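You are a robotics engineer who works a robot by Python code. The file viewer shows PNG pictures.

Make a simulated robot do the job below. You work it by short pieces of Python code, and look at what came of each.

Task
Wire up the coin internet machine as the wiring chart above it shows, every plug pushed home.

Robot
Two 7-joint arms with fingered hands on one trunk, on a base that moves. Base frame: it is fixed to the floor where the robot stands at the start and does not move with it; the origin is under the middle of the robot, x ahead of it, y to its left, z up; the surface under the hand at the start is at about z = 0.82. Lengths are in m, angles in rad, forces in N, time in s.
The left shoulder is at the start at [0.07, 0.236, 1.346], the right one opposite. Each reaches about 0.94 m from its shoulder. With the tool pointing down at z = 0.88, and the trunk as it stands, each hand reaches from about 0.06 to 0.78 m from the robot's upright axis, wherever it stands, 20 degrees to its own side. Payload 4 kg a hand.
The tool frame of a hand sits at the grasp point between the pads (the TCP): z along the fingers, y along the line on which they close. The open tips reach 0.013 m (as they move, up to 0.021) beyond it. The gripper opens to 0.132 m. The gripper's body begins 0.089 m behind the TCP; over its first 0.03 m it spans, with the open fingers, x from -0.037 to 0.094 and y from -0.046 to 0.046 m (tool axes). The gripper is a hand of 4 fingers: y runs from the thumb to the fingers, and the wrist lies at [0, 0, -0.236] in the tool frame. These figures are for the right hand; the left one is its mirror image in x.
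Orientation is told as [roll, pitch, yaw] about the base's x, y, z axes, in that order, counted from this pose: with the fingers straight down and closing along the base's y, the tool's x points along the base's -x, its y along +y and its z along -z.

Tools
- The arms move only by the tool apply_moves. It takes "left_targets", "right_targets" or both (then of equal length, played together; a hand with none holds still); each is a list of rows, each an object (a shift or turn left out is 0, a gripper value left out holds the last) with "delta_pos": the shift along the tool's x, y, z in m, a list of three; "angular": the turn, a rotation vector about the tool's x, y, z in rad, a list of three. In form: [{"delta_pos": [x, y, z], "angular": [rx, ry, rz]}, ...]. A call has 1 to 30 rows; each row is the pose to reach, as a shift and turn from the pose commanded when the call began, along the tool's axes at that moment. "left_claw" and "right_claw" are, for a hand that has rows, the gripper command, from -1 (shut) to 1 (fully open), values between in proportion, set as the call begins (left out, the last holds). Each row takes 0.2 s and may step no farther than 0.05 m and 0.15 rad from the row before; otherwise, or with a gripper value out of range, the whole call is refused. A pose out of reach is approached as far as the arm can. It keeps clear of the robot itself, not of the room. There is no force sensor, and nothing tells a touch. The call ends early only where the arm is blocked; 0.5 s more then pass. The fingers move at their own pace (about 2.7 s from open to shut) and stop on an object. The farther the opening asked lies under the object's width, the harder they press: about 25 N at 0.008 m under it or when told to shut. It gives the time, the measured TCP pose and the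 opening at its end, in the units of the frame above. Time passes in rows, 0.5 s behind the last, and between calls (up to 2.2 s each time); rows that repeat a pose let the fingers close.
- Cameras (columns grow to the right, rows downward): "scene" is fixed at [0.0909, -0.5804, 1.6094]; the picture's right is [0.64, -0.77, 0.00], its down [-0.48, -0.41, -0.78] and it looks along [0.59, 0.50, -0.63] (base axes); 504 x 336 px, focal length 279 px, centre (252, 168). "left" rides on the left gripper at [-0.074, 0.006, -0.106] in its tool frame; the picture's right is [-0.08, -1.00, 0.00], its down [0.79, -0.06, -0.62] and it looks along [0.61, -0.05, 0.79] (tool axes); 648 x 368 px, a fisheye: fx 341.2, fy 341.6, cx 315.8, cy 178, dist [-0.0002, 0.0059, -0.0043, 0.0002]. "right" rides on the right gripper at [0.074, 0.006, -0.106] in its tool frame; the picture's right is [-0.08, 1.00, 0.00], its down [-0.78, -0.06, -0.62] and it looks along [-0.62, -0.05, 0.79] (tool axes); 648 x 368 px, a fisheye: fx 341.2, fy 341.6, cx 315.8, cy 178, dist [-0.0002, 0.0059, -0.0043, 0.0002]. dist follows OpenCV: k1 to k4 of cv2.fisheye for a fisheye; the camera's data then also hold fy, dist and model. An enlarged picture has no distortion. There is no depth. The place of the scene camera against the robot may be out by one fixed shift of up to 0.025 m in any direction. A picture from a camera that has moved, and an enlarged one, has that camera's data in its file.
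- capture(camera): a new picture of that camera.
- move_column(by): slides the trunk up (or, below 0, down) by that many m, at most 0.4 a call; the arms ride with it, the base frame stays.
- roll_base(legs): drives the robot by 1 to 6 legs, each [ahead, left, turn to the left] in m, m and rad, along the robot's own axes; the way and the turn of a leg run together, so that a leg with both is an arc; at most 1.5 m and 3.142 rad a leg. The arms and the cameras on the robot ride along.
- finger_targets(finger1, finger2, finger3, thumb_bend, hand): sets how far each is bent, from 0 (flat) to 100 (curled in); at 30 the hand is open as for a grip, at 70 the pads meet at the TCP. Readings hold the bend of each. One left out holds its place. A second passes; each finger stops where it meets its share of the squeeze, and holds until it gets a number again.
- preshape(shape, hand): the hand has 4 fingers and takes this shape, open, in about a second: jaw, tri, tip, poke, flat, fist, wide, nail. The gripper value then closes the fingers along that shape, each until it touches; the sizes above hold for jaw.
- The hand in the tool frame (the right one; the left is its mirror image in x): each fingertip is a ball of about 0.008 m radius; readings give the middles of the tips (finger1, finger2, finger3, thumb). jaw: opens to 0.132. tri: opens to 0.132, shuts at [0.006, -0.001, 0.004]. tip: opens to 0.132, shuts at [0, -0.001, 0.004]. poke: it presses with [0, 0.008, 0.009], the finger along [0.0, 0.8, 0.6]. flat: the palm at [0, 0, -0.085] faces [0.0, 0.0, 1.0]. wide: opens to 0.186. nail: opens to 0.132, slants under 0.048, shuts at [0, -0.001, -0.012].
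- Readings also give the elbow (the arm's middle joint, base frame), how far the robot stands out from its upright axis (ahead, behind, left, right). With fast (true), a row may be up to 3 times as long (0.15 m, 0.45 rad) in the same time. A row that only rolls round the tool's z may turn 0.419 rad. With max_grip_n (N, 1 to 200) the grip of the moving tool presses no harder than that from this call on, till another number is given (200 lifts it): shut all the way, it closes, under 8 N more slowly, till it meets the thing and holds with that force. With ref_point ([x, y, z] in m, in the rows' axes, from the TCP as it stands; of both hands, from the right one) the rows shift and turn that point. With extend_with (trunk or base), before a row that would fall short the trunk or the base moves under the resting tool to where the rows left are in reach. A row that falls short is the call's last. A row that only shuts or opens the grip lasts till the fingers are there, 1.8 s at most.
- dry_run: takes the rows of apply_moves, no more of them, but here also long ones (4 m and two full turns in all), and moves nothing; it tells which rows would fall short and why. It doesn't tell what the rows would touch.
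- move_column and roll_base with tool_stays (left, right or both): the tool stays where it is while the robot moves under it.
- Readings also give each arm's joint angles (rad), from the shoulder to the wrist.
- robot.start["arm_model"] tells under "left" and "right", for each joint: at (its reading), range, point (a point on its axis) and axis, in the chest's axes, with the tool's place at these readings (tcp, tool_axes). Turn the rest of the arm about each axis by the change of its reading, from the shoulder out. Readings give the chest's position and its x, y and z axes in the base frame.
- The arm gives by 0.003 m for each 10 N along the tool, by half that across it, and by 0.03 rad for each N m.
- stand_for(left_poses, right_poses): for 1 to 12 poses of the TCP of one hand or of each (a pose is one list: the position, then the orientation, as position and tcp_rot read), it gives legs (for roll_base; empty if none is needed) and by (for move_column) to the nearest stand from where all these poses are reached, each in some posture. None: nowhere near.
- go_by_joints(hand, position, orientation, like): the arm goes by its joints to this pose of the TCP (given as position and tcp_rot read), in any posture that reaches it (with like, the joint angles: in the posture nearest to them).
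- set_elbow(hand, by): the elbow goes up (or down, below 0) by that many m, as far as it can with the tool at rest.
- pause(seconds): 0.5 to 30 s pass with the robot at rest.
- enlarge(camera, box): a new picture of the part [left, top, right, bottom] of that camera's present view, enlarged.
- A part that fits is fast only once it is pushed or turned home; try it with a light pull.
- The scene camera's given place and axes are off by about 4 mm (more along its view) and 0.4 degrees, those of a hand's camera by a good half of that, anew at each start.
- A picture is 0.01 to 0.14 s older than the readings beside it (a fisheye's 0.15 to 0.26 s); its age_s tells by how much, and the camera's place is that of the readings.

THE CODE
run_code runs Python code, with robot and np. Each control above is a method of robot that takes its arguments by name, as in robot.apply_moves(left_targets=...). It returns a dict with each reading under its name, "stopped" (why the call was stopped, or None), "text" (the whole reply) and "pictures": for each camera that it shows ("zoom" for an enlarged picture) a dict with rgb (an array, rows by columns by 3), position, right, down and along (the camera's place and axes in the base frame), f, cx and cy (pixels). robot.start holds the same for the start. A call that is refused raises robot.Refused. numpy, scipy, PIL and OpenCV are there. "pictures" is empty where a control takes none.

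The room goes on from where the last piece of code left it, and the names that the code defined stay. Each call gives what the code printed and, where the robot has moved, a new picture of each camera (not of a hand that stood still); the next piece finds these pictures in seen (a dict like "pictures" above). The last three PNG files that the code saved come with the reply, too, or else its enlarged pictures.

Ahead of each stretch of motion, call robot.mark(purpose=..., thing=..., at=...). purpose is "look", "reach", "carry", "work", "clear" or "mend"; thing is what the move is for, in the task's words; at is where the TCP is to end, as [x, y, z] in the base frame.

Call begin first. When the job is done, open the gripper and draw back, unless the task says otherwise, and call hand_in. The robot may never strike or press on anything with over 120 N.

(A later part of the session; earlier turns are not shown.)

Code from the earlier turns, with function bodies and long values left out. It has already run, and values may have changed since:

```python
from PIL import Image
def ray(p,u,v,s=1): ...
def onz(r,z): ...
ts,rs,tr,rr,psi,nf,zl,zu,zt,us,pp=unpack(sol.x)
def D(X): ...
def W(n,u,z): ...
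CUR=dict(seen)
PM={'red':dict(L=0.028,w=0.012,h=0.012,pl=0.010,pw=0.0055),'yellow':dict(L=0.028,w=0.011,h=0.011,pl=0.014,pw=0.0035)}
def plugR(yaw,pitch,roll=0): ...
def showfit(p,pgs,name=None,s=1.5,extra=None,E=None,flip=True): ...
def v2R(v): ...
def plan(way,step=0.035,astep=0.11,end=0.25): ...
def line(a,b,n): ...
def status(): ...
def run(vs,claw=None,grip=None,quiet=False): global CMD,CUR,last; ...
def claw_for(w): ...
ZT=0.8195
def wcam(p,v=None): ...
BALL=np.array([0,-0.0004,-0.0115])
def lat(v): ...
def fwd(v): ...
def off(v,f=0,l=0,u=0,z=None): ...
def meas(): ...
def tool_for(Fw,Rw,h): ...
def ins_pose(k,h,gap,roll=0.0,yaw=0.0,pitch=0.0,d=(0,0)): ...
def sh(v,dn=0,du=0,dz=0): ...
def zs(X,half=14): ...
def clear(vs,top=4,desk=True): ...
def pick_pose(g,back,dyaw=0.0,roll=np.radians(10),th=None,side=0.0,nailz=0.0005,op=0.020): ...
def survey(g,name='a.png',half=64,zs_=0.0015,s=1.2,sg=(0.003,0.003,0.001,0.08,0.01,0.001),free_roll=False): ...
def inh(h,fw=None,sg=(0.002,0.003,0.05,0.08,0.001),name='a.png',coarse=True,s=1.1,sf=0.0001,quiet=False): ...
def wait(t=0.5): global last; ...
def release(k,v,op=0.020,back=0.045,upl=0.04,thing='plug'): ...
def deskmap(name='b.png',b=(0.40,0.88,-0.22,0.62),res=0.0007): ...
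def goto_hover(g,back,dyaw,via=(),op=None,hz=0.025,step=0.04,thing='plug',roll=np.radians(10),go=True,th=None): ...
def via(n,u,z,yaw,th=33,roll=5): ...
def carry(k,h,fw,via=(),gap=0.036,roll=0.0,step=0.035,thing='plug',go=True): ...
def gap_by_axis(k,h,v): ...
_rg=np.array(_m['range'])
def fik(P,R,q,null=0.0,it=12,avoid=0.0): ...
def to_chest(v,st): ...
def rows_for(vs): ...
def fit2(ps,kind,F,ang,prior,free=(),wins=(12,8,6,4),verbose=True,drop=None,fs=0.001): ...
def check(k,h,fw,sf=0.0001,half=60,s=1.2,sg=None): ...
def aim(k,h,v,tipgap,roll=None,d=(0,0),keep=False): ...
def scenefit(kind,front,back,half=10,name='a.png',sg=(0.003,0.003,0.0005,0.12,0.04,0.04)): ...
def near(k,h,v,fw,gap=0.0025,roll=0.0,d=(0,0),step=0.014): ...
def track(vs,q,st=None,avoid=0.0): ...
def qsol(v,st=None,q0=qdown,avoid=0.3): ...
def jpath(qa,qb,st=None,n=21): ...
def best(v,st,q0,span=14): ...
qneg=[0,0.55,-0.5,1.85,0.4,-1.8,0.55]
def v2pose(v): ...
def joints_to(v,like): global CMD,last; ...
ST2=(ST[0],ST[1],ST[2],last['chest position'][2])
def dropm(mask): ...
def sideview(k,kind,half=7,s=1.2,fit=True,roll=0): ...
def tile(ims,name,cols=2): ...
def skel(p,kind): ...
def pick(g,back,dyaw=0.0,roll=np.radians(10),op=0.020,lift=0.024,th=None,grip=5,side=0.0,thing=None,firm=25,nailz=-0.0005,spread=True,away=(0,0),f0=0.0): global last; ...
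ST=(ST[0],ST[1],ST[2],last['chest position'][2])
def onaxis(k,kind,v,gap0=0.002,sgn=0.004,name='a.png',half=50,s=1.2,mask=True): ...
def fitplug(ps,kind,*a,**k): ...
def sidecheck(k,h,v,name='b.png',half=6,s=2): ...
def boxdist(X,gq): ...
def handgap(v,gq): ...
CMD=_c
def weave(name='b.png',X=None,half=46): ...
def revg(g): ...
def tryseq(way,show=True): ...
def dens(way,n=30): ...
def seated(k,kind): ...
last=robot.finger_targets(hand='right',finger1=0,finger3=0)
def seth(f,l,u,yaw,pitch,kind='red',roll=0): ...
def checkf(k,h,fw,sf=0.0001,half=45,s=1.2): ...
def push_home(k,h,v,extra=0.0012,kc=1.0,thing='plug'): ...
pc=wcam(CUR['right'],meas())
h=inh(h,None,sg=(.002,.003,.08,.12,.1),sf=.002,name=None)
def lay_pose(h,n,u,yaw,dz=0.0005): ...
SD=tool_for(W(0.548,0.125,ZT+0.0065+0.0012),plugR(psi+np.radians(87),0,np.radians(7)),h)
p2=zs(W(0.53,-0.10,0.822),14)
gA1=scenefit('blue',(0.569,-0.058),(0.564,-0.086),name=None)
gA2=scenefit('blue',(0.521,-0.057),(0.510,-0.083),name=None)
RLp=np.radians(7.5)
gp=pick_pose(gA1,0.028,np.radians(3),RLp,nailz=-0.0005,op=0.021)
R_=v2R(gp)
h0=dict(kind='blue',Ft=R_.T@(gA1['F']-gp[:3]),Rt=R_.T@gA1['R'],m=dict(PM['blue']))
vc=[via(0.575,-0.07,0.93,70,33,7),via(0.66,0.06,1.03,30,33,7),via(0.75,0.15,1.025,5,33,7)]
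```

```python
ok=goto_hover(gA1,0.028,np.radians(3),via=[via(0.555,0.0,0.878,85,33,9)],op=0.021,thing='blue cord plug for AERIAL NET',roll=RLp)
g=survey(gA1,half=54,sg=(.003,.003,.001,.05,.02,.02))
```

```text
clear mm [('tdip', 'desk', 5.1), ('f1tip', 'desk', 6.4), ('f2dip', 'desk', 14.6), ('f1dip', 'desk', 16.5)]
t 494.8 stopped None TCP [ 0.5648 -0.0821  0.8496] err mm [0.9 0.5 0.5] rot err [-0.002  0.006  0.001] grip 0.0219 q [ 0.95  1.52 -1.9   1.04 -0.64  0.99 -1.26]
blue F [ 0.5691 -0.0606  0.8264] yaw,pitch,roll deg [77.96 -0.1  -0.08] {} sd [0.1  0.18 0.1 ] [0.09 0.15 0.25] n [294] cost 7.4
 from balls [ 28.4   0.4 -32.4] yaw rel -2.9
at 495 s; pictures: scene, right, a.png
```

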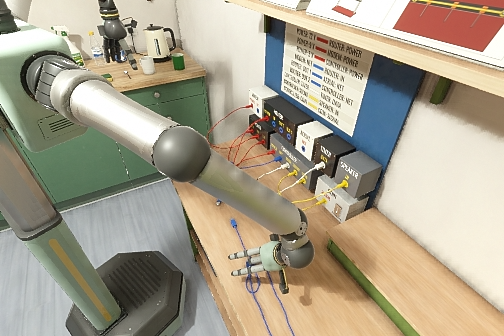

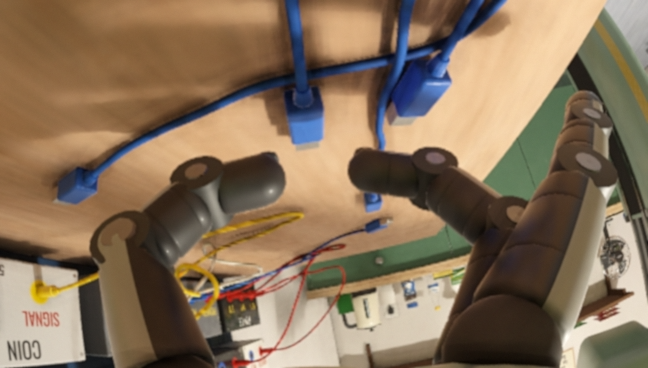

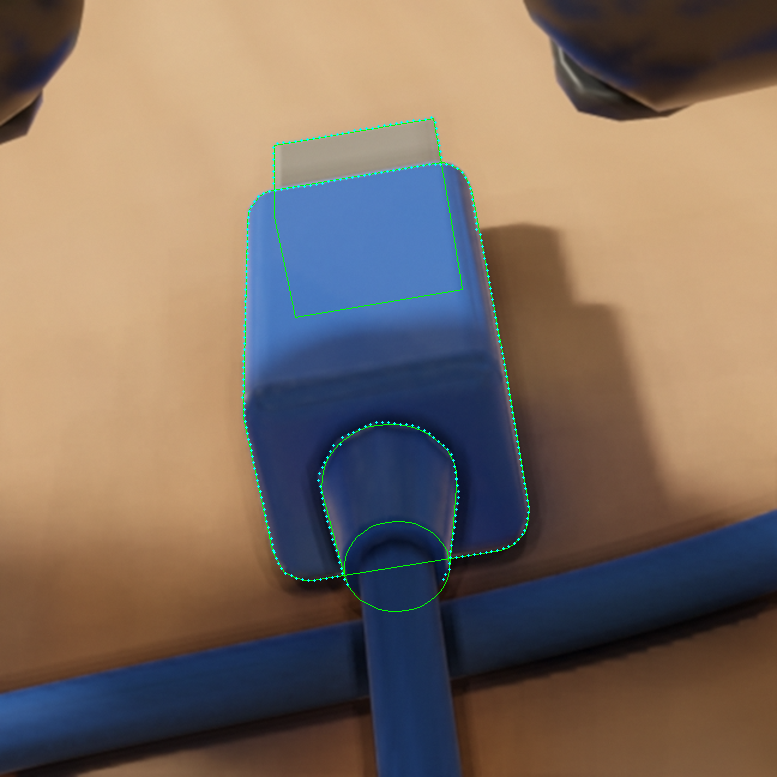

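```python
h=pick(g,0.028,np.radians(3),roll=RLp,op=0.021,thing='blue cord plug to AERIAL NET',lift=0.03,away=(0.002,0.006))
h=inh(h,None,sg=(.002,.003,.08,.12,.1),sf=.002)
```

```text
clear mm [('tdip', 'desk', 4.1), ('f1tip', 'desk', 5.5), ('f2dip', 'desk', 13.7)]
 down err [ 0.7 -0.4  1.4] shut err [-0.3  0.7  0.9] grip 0.0109 [14.0, 73.0, 21.0, 56.0]
 firm 0.0058 [[0.0003, 0.0095, -0.0111], [-0.0001, -0.0151, -0.0115]]
t 501.2 stopped None TCP [ 0.5668 -0.0773  0.8603] err mm [ 1.1 -0.3 -0.1] rot err [-0.001  0.     0.003] grip 0.1051 q [ 0.97  1.55 -1.87  1.07 -0.7   0.96 -1.29]
[[0.022, 0.1035, -0.0128], [0.0003, 0.0095, -0.0111], [-0.0225, 0.1027, -0.0125], [-0.0001, -0.0151, -0.0115]] [1.0, 73.0, 0.0, 56.0]
 in hand from balls (fwd,left,up) mm [33.77 -0.69 -9.93] yaw,pitch,roll [ 0.75 -4.01  0.65] n 145
at 501 s; pictures: scene, right, a.png
```

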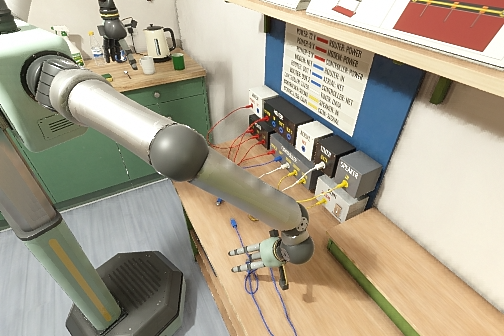

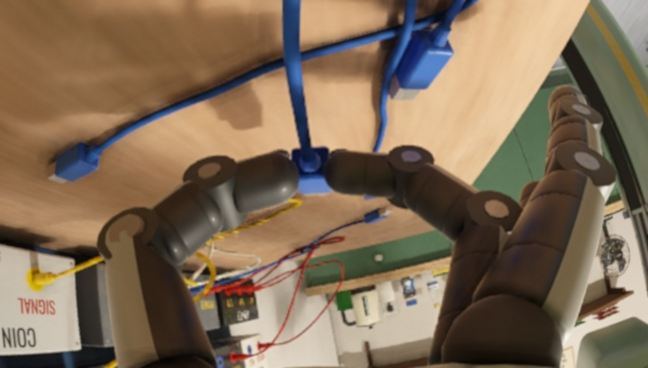

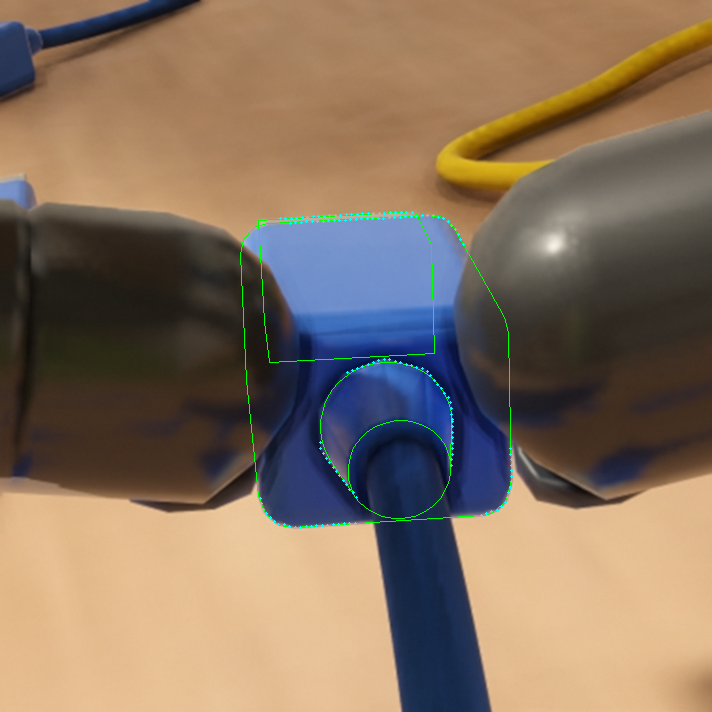

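```python
k='aerial'; RL=0.0; YB=0.0
vc=[via(0.58,-0.06,0.94,68,34,7),via(0.66,0.055,1.035,30,35,7),via(0.745,0.148,1.025,5,36,7)]
h,v=carry(k,h,None,via=vc,gap=0.03,roll=RL,step=0.03,thing='blue cord plug to AERIAL NET'); sidecheck(k,h,v)
deskmap('c.png',b=(0.42,0.86,-0.28,0.32),res=0.0005)
```

```text
clear mm [('f3tip', 'ROUTER', 36.4), ('f3dip', 'ROUTER', 44.4), ('tdip', 'desk', 55.2)]
t 505.7 stopped None TCP [0.8123 0.1597 1.0054] err mm [ 1.5  2.7 -1. ] rot err [ 0.007 -0.001  0.01 ] grip 0.1063 q [ 1.43  1.38 -1.66  1.81 -0.85 -0.53  0.65]
 in hand from balls (fwd,left,up) mm [ 32.99  -0.18 -10.54] yaw,pitch,roll [ 2.21 -5.44  1.91] n 121
 rings [('coin', 101, 12.0), ('c_coin', 62, 12.03), ('c_net', 85, 12.06), ('c_pow', 99, 12.08), ('timer', 44, 11.95), ('aerial', 72, 11.84), ('out2', 64, 12.02), ('out1', 43, 12.41)] cost 2.48 true - CMD [ 0.1   2.72 -0.79]
 tip - hole (n,u,z) mm [-19.34   3.61  -1.8 ] yaw,pitch,roll [ 1.82 -1.52  1.48]
 f3 front - face mm [ -38.6  264.3 1029.1]
at 506 s; pictures: scene, right, a.png, b.png, c.png
```

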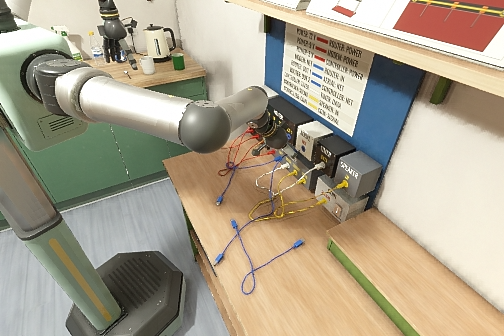

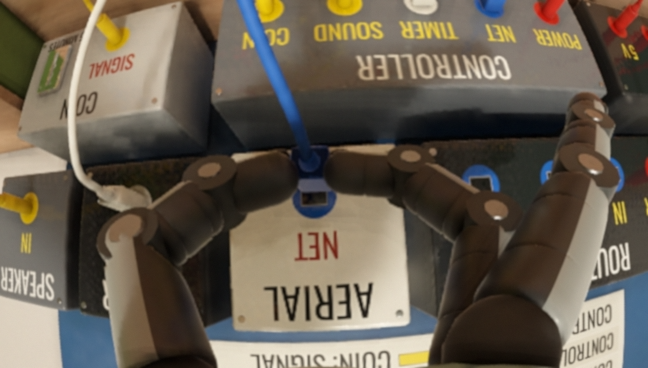

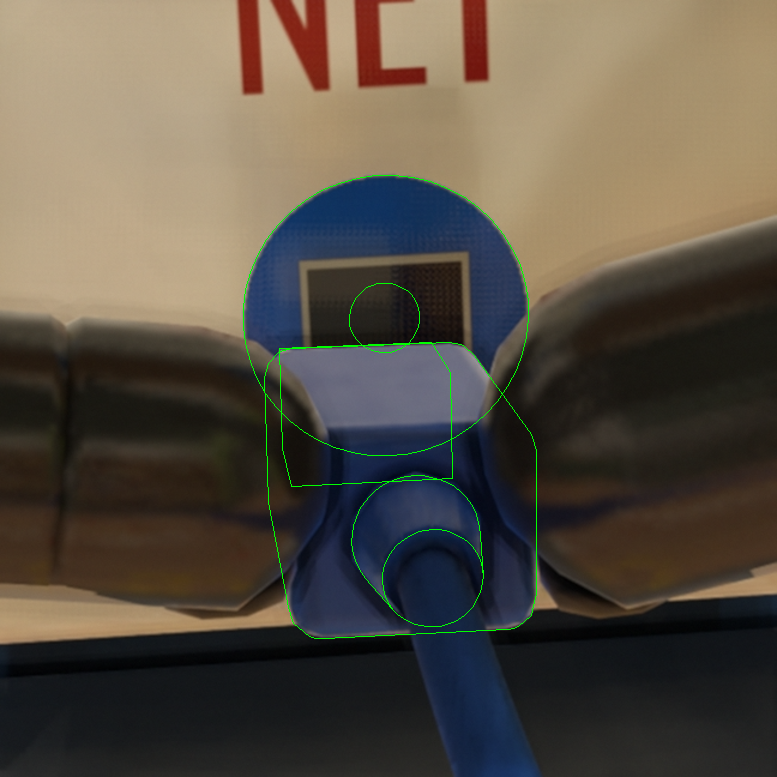

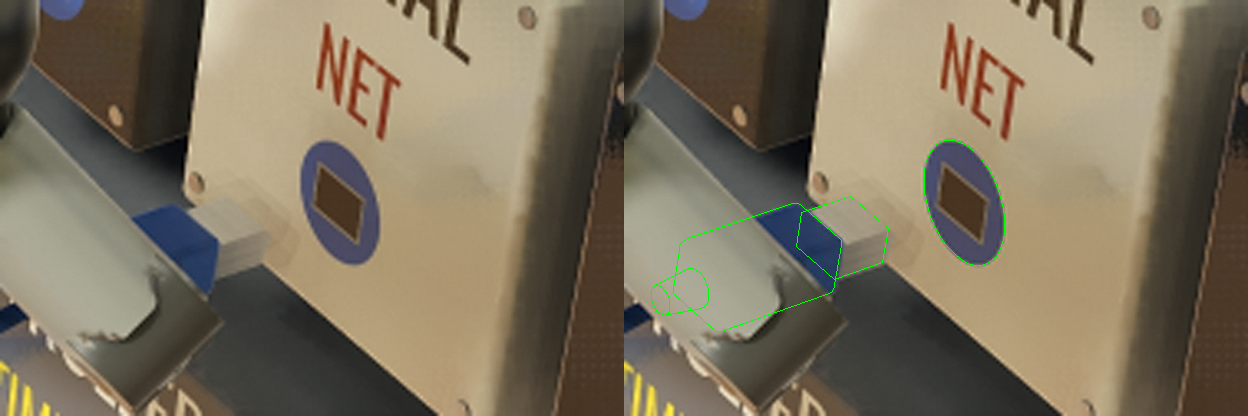

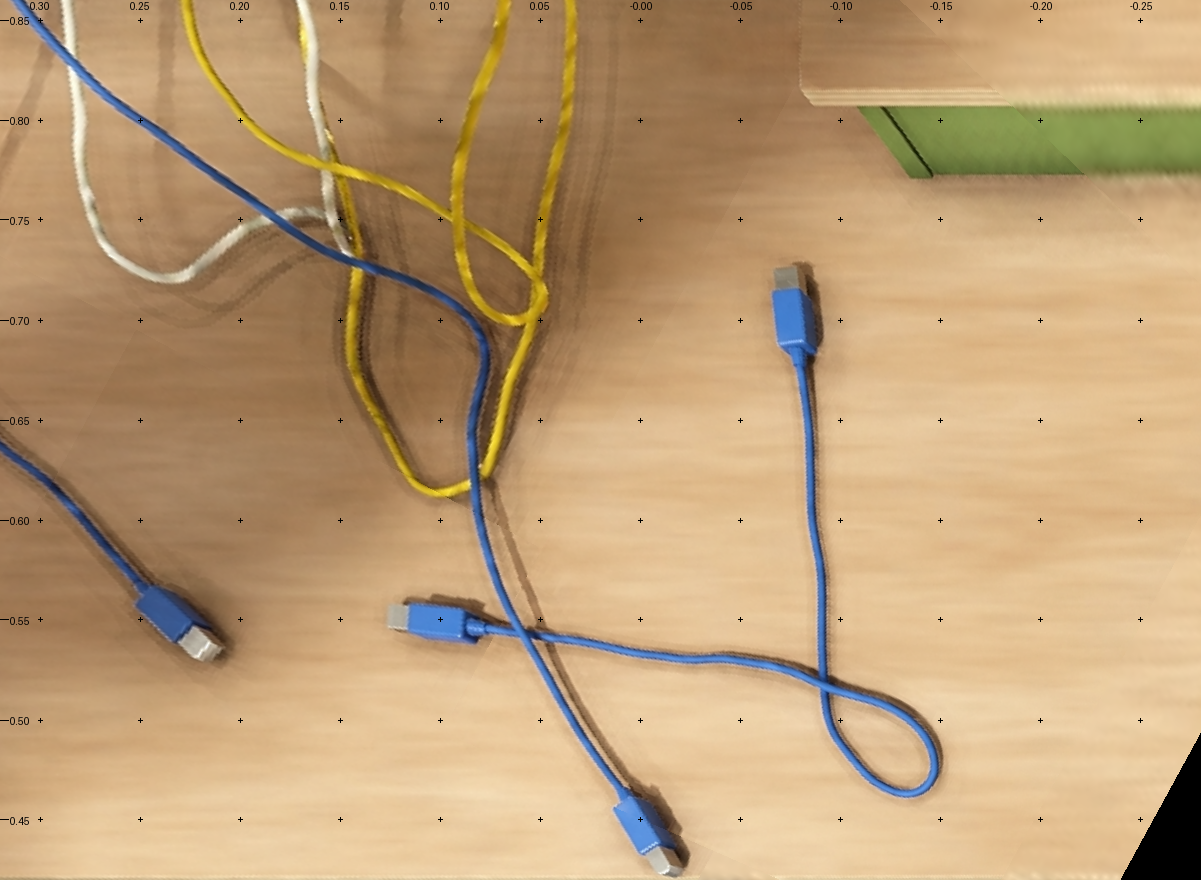

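```python
FW=0.033
h,v=near(k,h,v,FW,gap=0.002,roll=RL,d=(-0.0001,0.0001)); sidecheck(k,h,v)
```

```text
t 507.4 stopped None TCP [0.8289 0.1558 1.0072] err mm [ 0.6  1.3 -0.1] rot err [ 0.003 -0.     0.01 ] grip 0.1063 q [ 1.42  1.34 -1.66  1.76 -0.85 -0.57  0.65]
 in hand from balls (fwd,left,up) mm [ 33.01  -0.21 -10.62] yaw,pitch,roll [ 2.06 -5.85  2.47] n 117
 rings [('coin', 101, 12.03), ('timer', 79, 12.0), ('aerial', 52, 11.77), ('out2', 96, 12.09)] cost 1.03 true - CMD [-0.06  1.21 -0.58]
 tip - hole (n,u,z) mm [-2.13 -1.55  0.11] yaw,pitch,roll [-0.01 -0.49  0.37]
 f3 front - face mm [ -19.   260.6 1027.4]
at 507 s; pictures: scene, right, a.png, b.png
```

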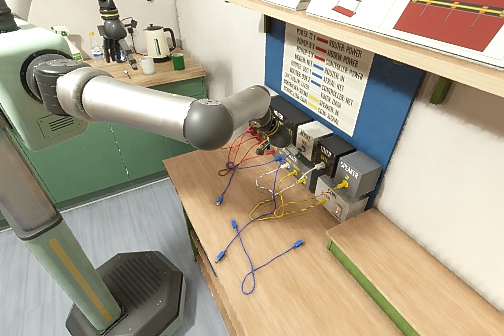

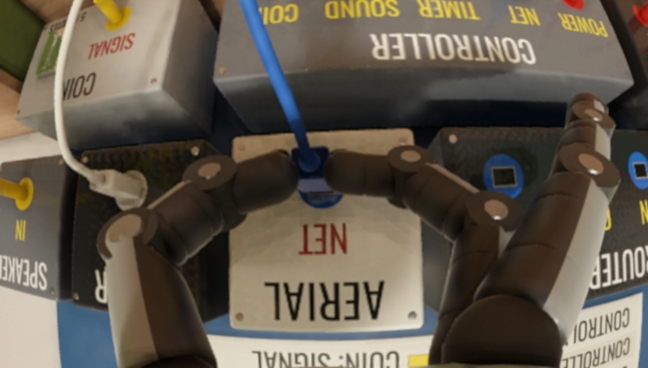

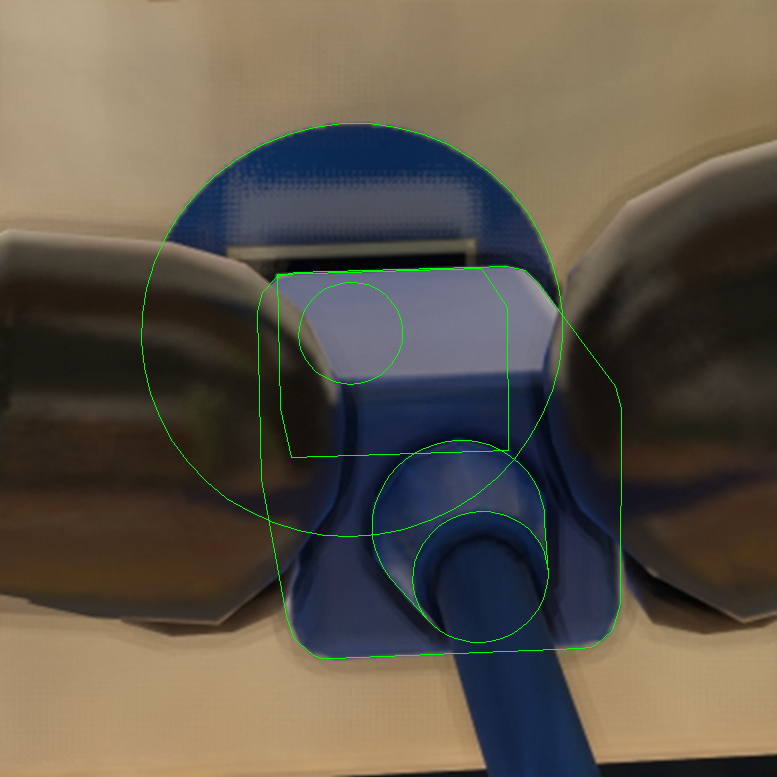

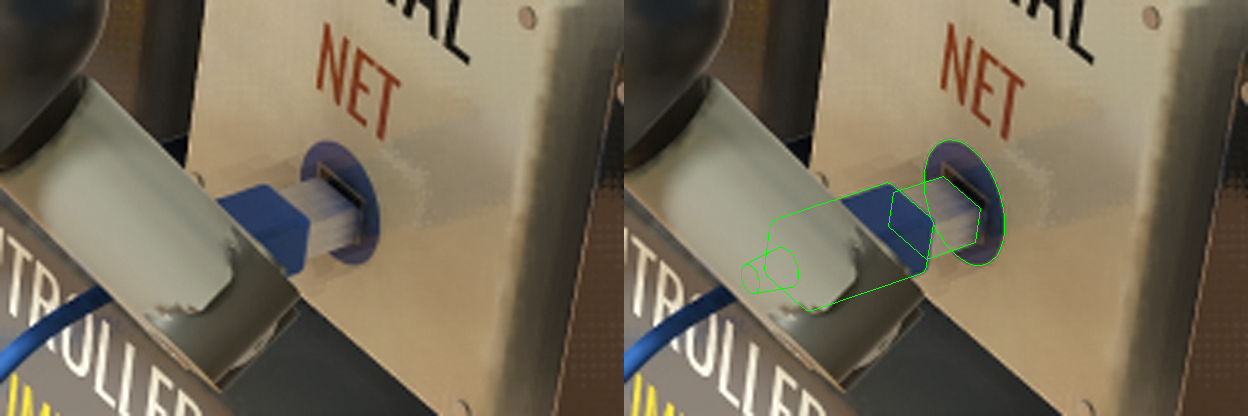

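```python
a=aim(k,h,v,0.0006,roll=RL,d=(0.0,0.0001)); run([a,a],quiet=True); wait()
h,v=check(k,h,FW,half=45)
```

```text
t 508.5 stopped None TCP [0.8314 0.1583 1.0058] err mm [ 1.6  2.3 -1.1] rot err [ 0.003 -0.001  0.004] grip 0.1063 q [ 1.42  1.33 -1.66  1.76 -0.84 -0.59  0.66]
 in hand from balls (fwd,left,up) mm [ 32.98  -0.18 -10.73] yaw,pitch,roll [ 2.07 -6.13  2.43] n 116
 rings [('coin', 102, 12.01), ('timer', 97, 11.96), ('out2', 97, 12.03)] cost 0.87 true - CMD [ 0.43  1.71 -0.33]
 tip - hole (n,u,z) mm [-0.13  0.25  0.26] yaw,pitch,roll [-0.4  -0.17  0.01]
 f3 front - face mm [ -16.4  262.6 1026.9]
at 508 s; pictures: scene, a.png
```

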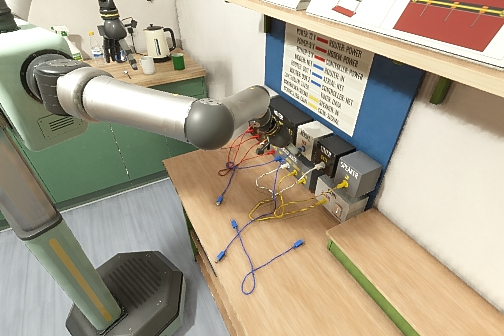

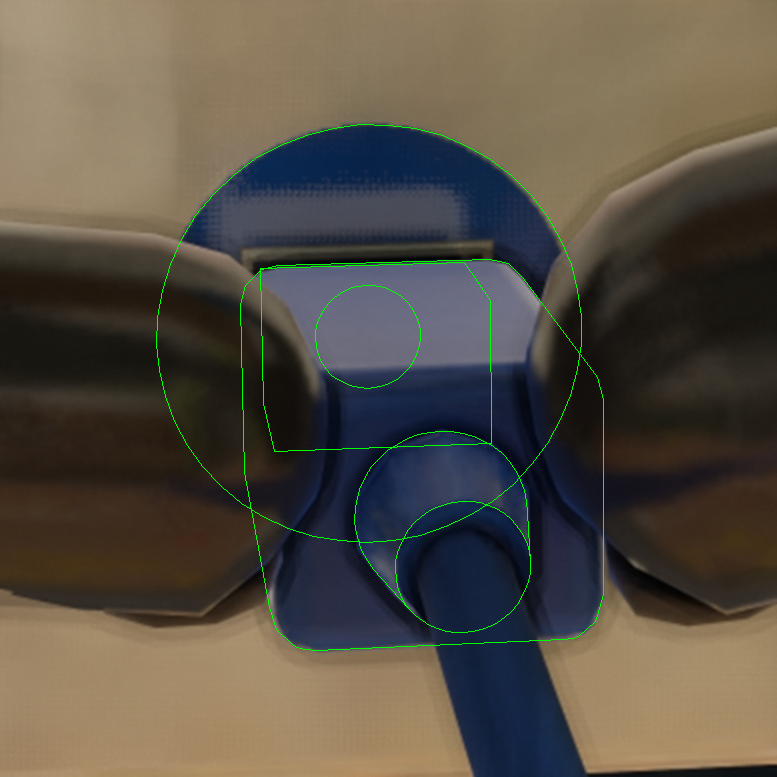

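```python
def slide_in(k,h,v,depth_,roll=0.0,step=0.0028,thing='plug',kc=0.6):
    a0=aim(k,h,v,0.0,roll=roll); b=CMD.copy(); dl=D(a0[:3]-b[:3]); a0=sh(b,max(dl[0],0.0)+0.0008,kc*dl[1],kc*dl[2]); e=sh(a0,depth_-0.0008+min(dl[0],0))
    robot.mark(purpose='work',thing=thing,at=e[:3].tolist())
    run([a0]+line(a0,e,int(np.ceil(depth_/step))),quiet=True); wait()
slide_in(k,h,v,0.0095,roll=RL,thing='blue cord plug into AERIAL NET')
h2,v=check(k,h,None,half=45); sidecheck(k,h2,v)
```

```text
t 510.2 stopped None TCP [0.8366 0.1572 1.0047] err mm [-2.8  1.5 -2. ] rot err [0.001 0.002 0.004] grip 0.1063 q [ 1.42  1.31 -1.66  1.73 -0.84 -0.58  0.64]
 in hand from balls (fwd,left,up) mm [ 33.38  -0.17 -10.63] yaw,pitch,roll [ 2.08 -5.66  2.36] n 117
 rings [('coin', 101, 12.07), ('timer', 97, 12.04), ('aerial', 46, 11.93), ('out2', 104, 12.07)] cost 0.94 true - CMD [-3.33  1.67 -0.37]
 tip - hole (n,u,z) mm [ 6.12 -0.07  0.17] yaw,pitch,roll [-0.32  0.22 -0.17]
 f3 front - face mm [ -10.6  262.3 1026.4]
at 510 s; pictures: scene, right, a.png, b.png
```

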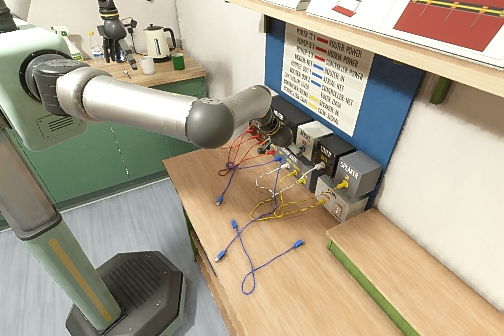

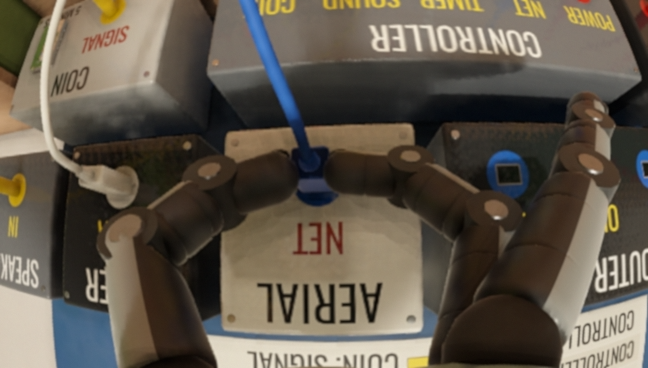

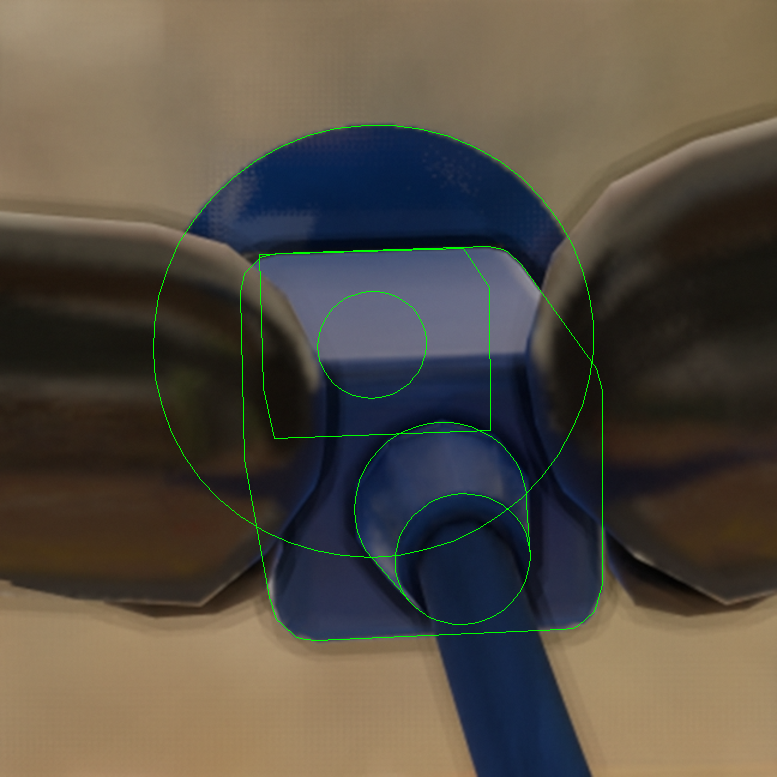

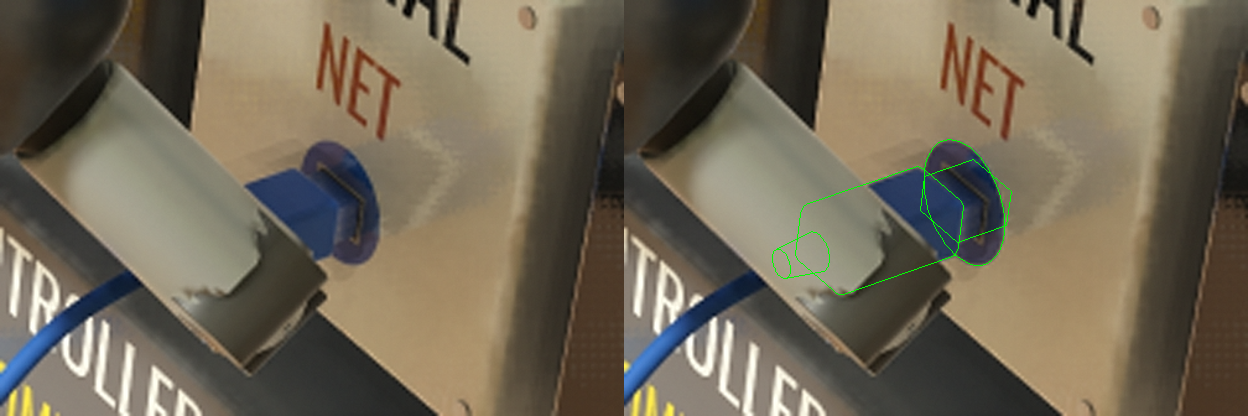

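```python
push_home(k,h2,v,extra=0.0024,thing='blue cord plug home in AERIAL NET')
h3,v=check(k,h2,None,half=45); print(np.array(gap_by_axis(k,h3,v))*1000)
a1,a2=sideview(k,'blue',half=4); b1,b2=sideview('c_net','blue',half=4); tile([a1,a2,b1,b2],'b.png')
```

```text
t 512.0 stopped None TCP [0.8416 0.1565 1.0065] err mm [-5.4  0.9 -0.3] rot err [-0.     0.006  0.001] grip 0.1063 q [ 1.42  1.3  -1.66  1.7  -0.84 -0.56  0.64]
 in hand from balls (fwd,left,up) mm [ 34.3   -0.22 -10.87] yaw,pitch,roll [ 2.09 -5.42  2.29] n 116
 rings [('coin', 101, 12.14), ('timer', 97, 12.1), ('aerial', 41, 12.08), ('out2', 120, 12.07)] cost 0.4 true - CMD [-5.51  1.93 -0.4 ]
 tip - hole (n,u,z) mm [12.46 -0.1   0.03] yaw,pitch,roll [-0.37  0.24 -0.41]
 f3 front - face mm [  -5.   262.4 1026.1]
[-1.0519 -1.1573]
aerial ring (80, np.float64(12.06), array([ 0. , -0.2, -0. ])) front - hole [ 0.75  0.25 -0.03] [ 0.3 -0.5 -0.1] 55
c_net ring (80, np.float64(12.05), array([-0. , -0.5,  0. ])) front - hole [-0.28 -0.07  0.02] [ 0.3 -0.4 -0. ] 79
at 512 s; pictures: scene, right, a.png, b.png
```

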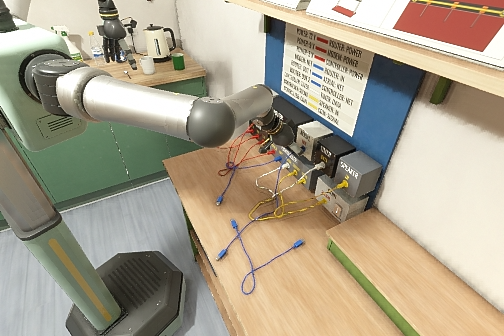

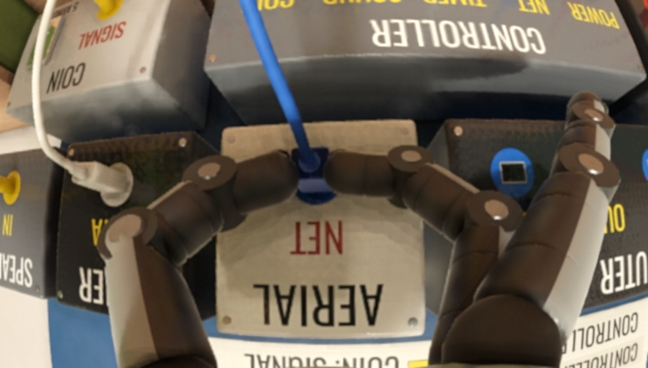

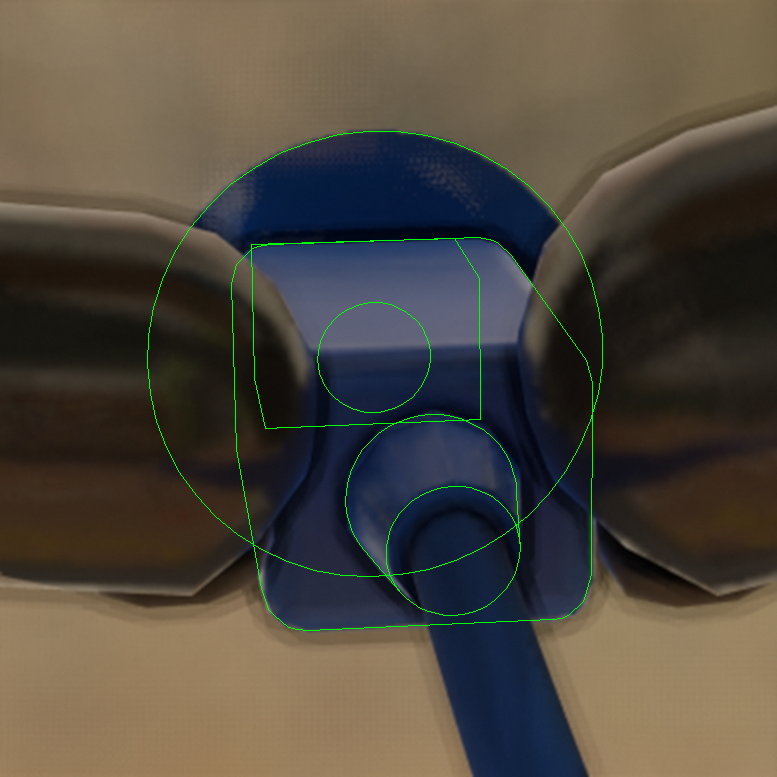

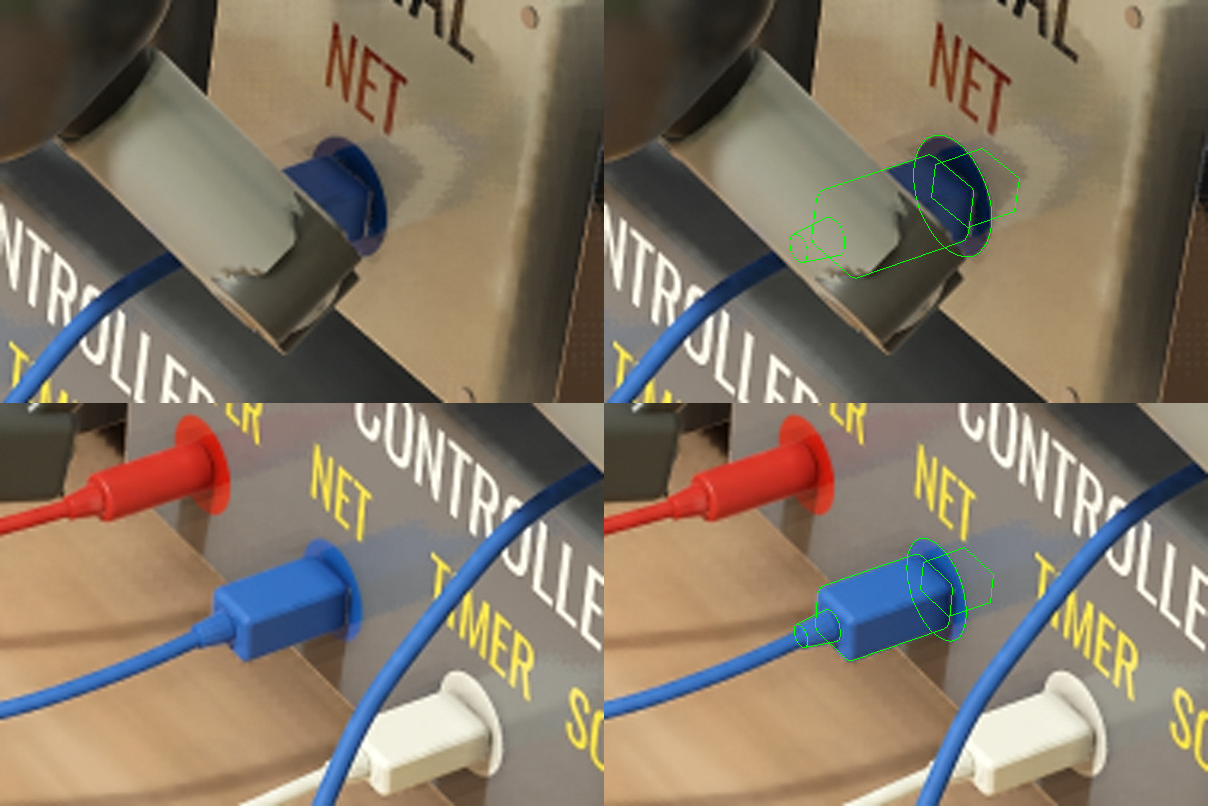

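```python
gA2=scenefit('blue',(0.438,-0.005),(0.460,0.008),name='a.png')
gC2=scenefit('blue',(0.543,0.224),(0.560,0.246),name='b.png')
gB2=scenefit('blue',(0.549,0.110),(0.546,0.082),name=None)
gB1=scenefit('blue',(0.711,-0.075),(0.684,-0.079),name=None)
print(ST,ST2,np.round(qneg,2),last['chest position'] if 'chest position' in last else [kk for kk in last.keys()])
am=robot.start['arm_model']['right']; print(am.keys() if isinstance(am,dict) else type(am))
```

```text
blue F [0.449  0.0004 0.8256] yaw,pitch,roll deg [-152.16    2.85  -10.18] {} sd [0.28 0.29 0.5 ] [0.65 1.24 0.93] n [121] cost 8.2
blue F [0.5415 0.2213 0.8257] yaw,pitch,roll deg [-134.07   -0.21    2.31] {} sd [0.35 0.39 0.5 ] [0.48 0.73 1.61] n [99] cost 2.3
blue F [0.5492 0.1096 0.8264] yaw,pitch,roll deg [83.5  -0.35  1.07] {} sd [0.32 0.33 0.5 ] [0.36 0.75 1.07] n [115] cost 1.6
blue F [ 0.7118 -0.0773  0.8263] yaw,pitch,roll deg [ 6.39  0.55 -0.22] {} sd [0.38 0.18 0.5 ] [0.55 1.08 1.36] n [132] cost 3.4
(np.float64(0.06860069087692096), np.float64(0.4218934879933668), np.float64(0.369928981293067), 1.3444) (np.float64(0.06860069087692096), np.float64(0.4218934879933668), np.float64(0.369928981293067), 1.4431) [ 0.    0.55 -0.5   1.85  0.4  -1.8   0.55] [0.2215, 0.3665, 1.3459]
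dict_keys(['at', 'range', 'point', 'axis', 'slides', 'tcp', 'tool_axes'])
at 512 s; pictures: a.png, b.png
```

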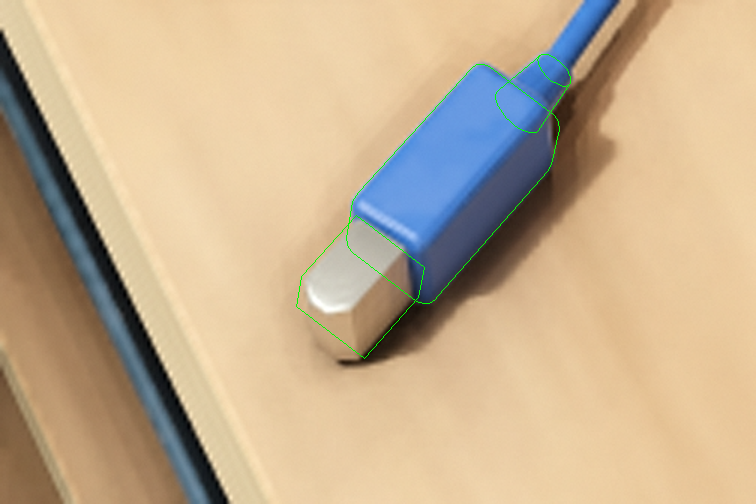

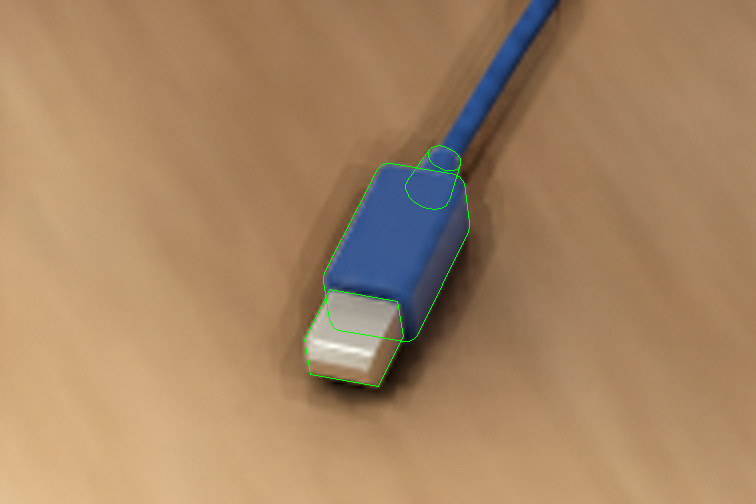

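```python
print(np.round(_rg,2)); qc=np.array(last['right_joint angles'])
def allsol(v,st,n=24,seed=0):
    rs=np.random.RandomState(seed); out=[]
    for i in range(n):
        q0=_rg[:,0]+(0.1+0.8*rs.rand(7))*(_rg[:,1]-_rg[:,0])
        q,e,m,pts=fik(*to_chest(v,st),q0,it=60,avoid=0.5)
        if e<2e-3:
            q=np.where(q<_rg[:,0]-0.5,q+2*np.pi,np.where(q>_rg[:,1]+0.5,q-2*np.pi,q))
            m,q,sw=best(v,st,q,span=10)
            if m>0 and not any(np.abs(q-o[1]).max()<0.5 for o in out): out.append((m,q,sw))
    return sorted(out,key=lambda o:-o[0])
import time
for nm,(n,u,y) in dict(A2=(0.475,-0.008,208),C2=(0.556,0.236,226)).items():
    for cz in (1.25,1.3444,1.44):
        st=(ST[0],ST[1],ST[2],cz); t0=time.time()
        o=allsol(via(n,u,0.824,y+3,33,8),st,n=14)
        print(nm,cz,[(round(m,2),q.round(1).tolist(),round(sw)) for m,q,sw in o[:3]],round(time.time()-t0,1))
```

```text
[[-1.15  2.97]
 [-0.4   2.57]
 [-2.57  2.57]
 [ 0.03  2.51]
 [-1.47  1.47]
 [-2.01  2.01]
 [-3.    3.  ]]
A2 1.25 [(np.float64(0.36), [1.6, -0.0, 2.2, 1.9, 0.6, 0.3, -2.0], 120), (np.float64(0.17), [-1.0, 2.2, -0.0, 1.9, -1.0, 0.2, -2.6], -164)] 1.2
A2 1.3444 [(np.float64(0.35), [1.4, -0.0, 2.2, 1.7, 0.7, 0.2, -1.8], 114), (np.float64(0.19), [1.4, 1.2, -2.3, 1.6, -1.3, -0.1, -2.8], -146)] 1.2
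A2 1.44 [(np.float64(0.39), [1.1, -0.0, 2.2, 1.4, 0.8, 0.2, -1.5], 106), (np.float64(0.2), [-0.2, 0.3, 0.3, 1.5, 0.0, -1.8, 1.0], -35), (np.float64(0.13), [1.2, 0.9, -2.4, 1.4, -1.0, 0.1, -2.8], -163)] 1.2
C2 1.25 [(np.float64(0.05), [1.8, 0.5, -2.5, 1.7, -1.3, 0.3, -2.5], -148)] 1.1
C2 1.3444 [(np.float64(0.12), [1.5, 0.4, -2.4, 1.5, -1.2, 0.2, -2.6], -148)] 1.1
C2 1.44 [(np.float64(0.15), [1.3, 0.3, -2.4, 1.1, -1.2, 0.2, -2.7], -152), (np.float64(0.09), [0.1, 0.3, -0.3, 1.3, 0.0, -1.9, 1.3], -24), (np.float64(0.06), [1.3, -0.3, 2.5, 1.3, 0.4, 0.6, -1.6], 142)] 1.1
at 512 s; pictures: none, as the robot has not moved
```

```python
def rep(way):
    r=robot.dry_run(right_targets=rows_for(dens(way))); t=r['text']; return 'OK' if 'every row is in reach' in t else t.split('\n')[0][28:170]
r0=sh(CMD,-0.045,0,0.035)
for th in (33,26,20):
  for dy in (3,-8):
    for nm,mid in dict(hi=[via(0.66,0.14,1.06,60,33,8),via(0.54,0.05,1.0,150,th,8)],lo=[via(0.66,0.16,1.03,40,33,8),via(0.56,0.12,0.93,110,th,8),via(0.50,0.05,0.89,180,th,8)],
                       left=[via(0.66,0.22,1.03,50,33,8),via(0.56,0.25,0.93,150,th,8),via(0.50,0.12,0.89,205,th,8)]).items():
        print(th,dy,nm,rep([r0]+mid+[via(0.475,-0.008,0.86,208+dy,th,8),via(0.475,-0.008,0.824,208+dy,th,8)]))
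```

```text
33 3 hi  row 28, 29, 30 (row 28: joint 1 at its end (1 is at the shoulder); short by 0.012 m and 0.017 rad; another posture of the arm reaches the las
33 3 lo OK
33 3 left OK
33 -8 hi  row 27, 28, 29 (row 27: joint 1 at its end (1 is at the shoulder); short by 0.011 m and 0.017 rad; another posture of the arm reaches the las
33 -8 lo OK
33 -8 left OK
26 3 hi  row 29, 30 (row 29: joint 1 at its end (1 is at the shoulder); short by 0.009 m and 0.0 rad; another posture of the arm reaches the last pose
26 3 lo OK
26 3 left OK
26 -8 hi  row 28, 29 (row 28: joint 1 at its end (1 is at the shoulder); short by 0.008 m and 0.0 rad; another posture of the arm reaches the last pose
26 -8 lo OK
26 -8 left OK
20 3 hi OK
20 3 lo OK
20 3 left OK
20 -8 hi OK
20 -8 lo OK
20 -8 left OK
at 512 s; pictures: scene
```

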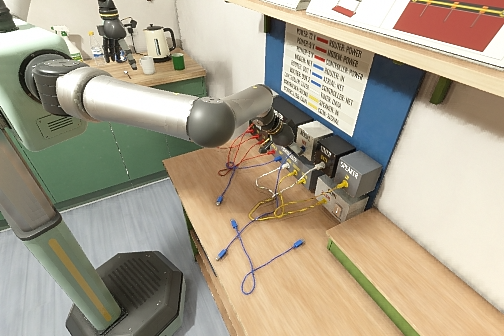

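```python
gS=dict(gA2); gS['F']=gA2['F'].copy(); gS['F'][2]=ZT+0.0075; gS['ang']=np.array([gA2['ang'][0],0,np.pi/2]); gS['R']=plugR(*gS['ang'])
ps=zs(gS['F']-gS['R'][:,0]*0.012,10)
gS=fit2([ps],'blue',gS['F'],gS['ang'],[0.005,0.005,0.0005,0.2,0.06,0.1],wins=(12,8,6,4)); showfit(ps,[gS],'b.png',1.5,flip=False)
yS=np.degrees(gS['ang'][0]-psi)%360; print(yS)
def body_pose(g,back,left,H,yaw,roll=8,th=33):
    v_=np.r_[0,0,0,psi+np.radians(yaw),np.radians(th),np.radians(roll)]; a=fwd(v_)
    v_[:3]=g['F']-a*back+lat(v_)*left-v2R(v_)@BALL; v_[2]=H; return v_
hv=body_pose(gS,0.020,0.005,0.852,yS); print(D(hv[:3]))
mid=[via(0.66,0.20,1.03,45,33,8),via(0.56,0.20,0.94,135,33,8),via(0.495,0.08,0.895,198,33,8),off(hv,u=0.016,f=-0.004)]
print(rep([r0]+mid+[hv,off(hv,z=0.824),off(hv,z=0.83,l=0.03)])); clear(plan([r0]+mid+[hv]))
```

```text
blue F [ 0.4485 -0.0006  0.827 ] yaw,pitch,roll deg [-153.39    0.64   89.93] {} sd [0.24 0.28 0.5 ] [0.47 0.87 0.92] n [132] cost 3.8
206.60701362001183
[ 0.4638 -0.0005  0.852 ]
OK
 clear mm [('f3tip', 'ROUTER', 9.7), ('f3dip', 'ROUTER', 18.7), ('f2tip', 'AERIAL', 30.9), ('ttip', 'AERIAL', 32.4)]
at 512 s; pictures: scene, b.png
```

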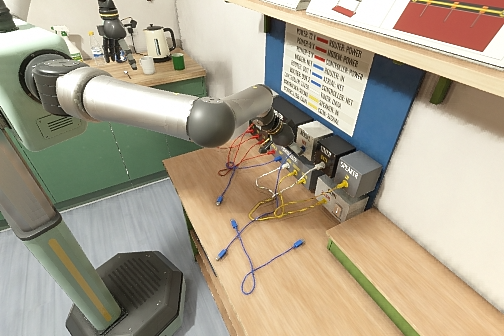

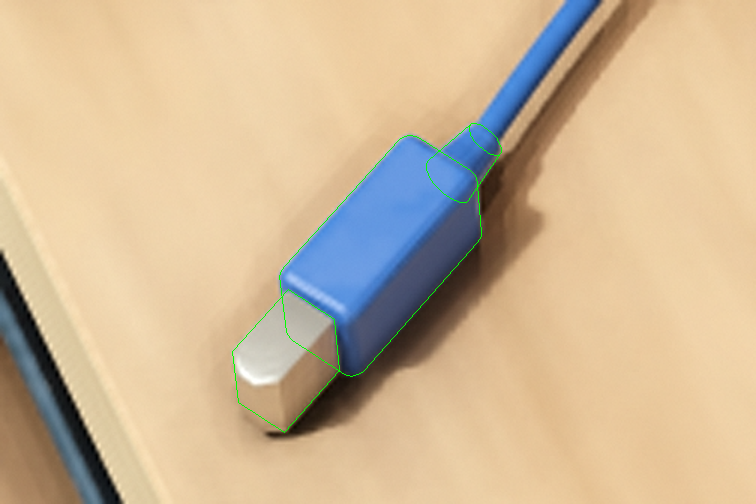

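```python
release(k,v,0.019,thing='blue cord plug in AERIAL NET')
robot.mark(purpose='reach',thing='blue cord plug for ROUTER OUT 1 (lying on its side)',at=off(hv,z=0.825)[:3].tolist())
run(plan(mid+[hv],step=0.04,astep=0.13)+[hv],claw=claw_for(0.030),quiet=True); wait()
print(last['right_fingertips'],last['right_bend'])
g=survey(gS,half=60,sg=(.003,.003,.001,.05,.02,.02))
a1,a2=sideview('aerial','blue',half=4); tile([a1,a2],'b.png')
```

```text
t 514.6 stopped None TCP [0.7972 0.1594 1.0447] err mm [ 0.3  0.7 -1.9] rot err [0.003 0.001 0.006] grip 0.0194 q [ 1.46  1.4  -1.59  1.92 -1.01 -0.61  0.76]
t 523.8 stopped None TCP [ 0.4649 -0.0004  0.8523] err mm [1.2 0.  0.3] rot err [-0.002 -0.001  0.001] grip 0.0285 q [ 1.57  1.24 -2.4   1.73 -1.33 -0.03 -2.71]
[[0.0228, 0.1023, -0.0121], [0.0004, 0.0228, -0.0103], [-0.0233, 0.1023, -0.012], [0.0007, -0.0244, -0.0138]] [1.0, 66.0, 0.0, 50.0]
blue F [ 0.4498 -0.0017  0.8274] yaw,pitch,roll deg [-153.98    0.65   89.91] {} sd [0.21 0.05 0.11] [0.11 0.23 0.25] n [272] cost 7.5
 from balls [ 19.8  -3.7 -34.2] yaw rel -0.6
aerial ring (89, np.float64(12.04), array([ 0. , -0.2, -0.1])) front - hole [-0.29 -0.07  0.02] [-0.  -0.3 -0.1] 95
at 524 s; pictures: scene, right, a.png, b.png
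```

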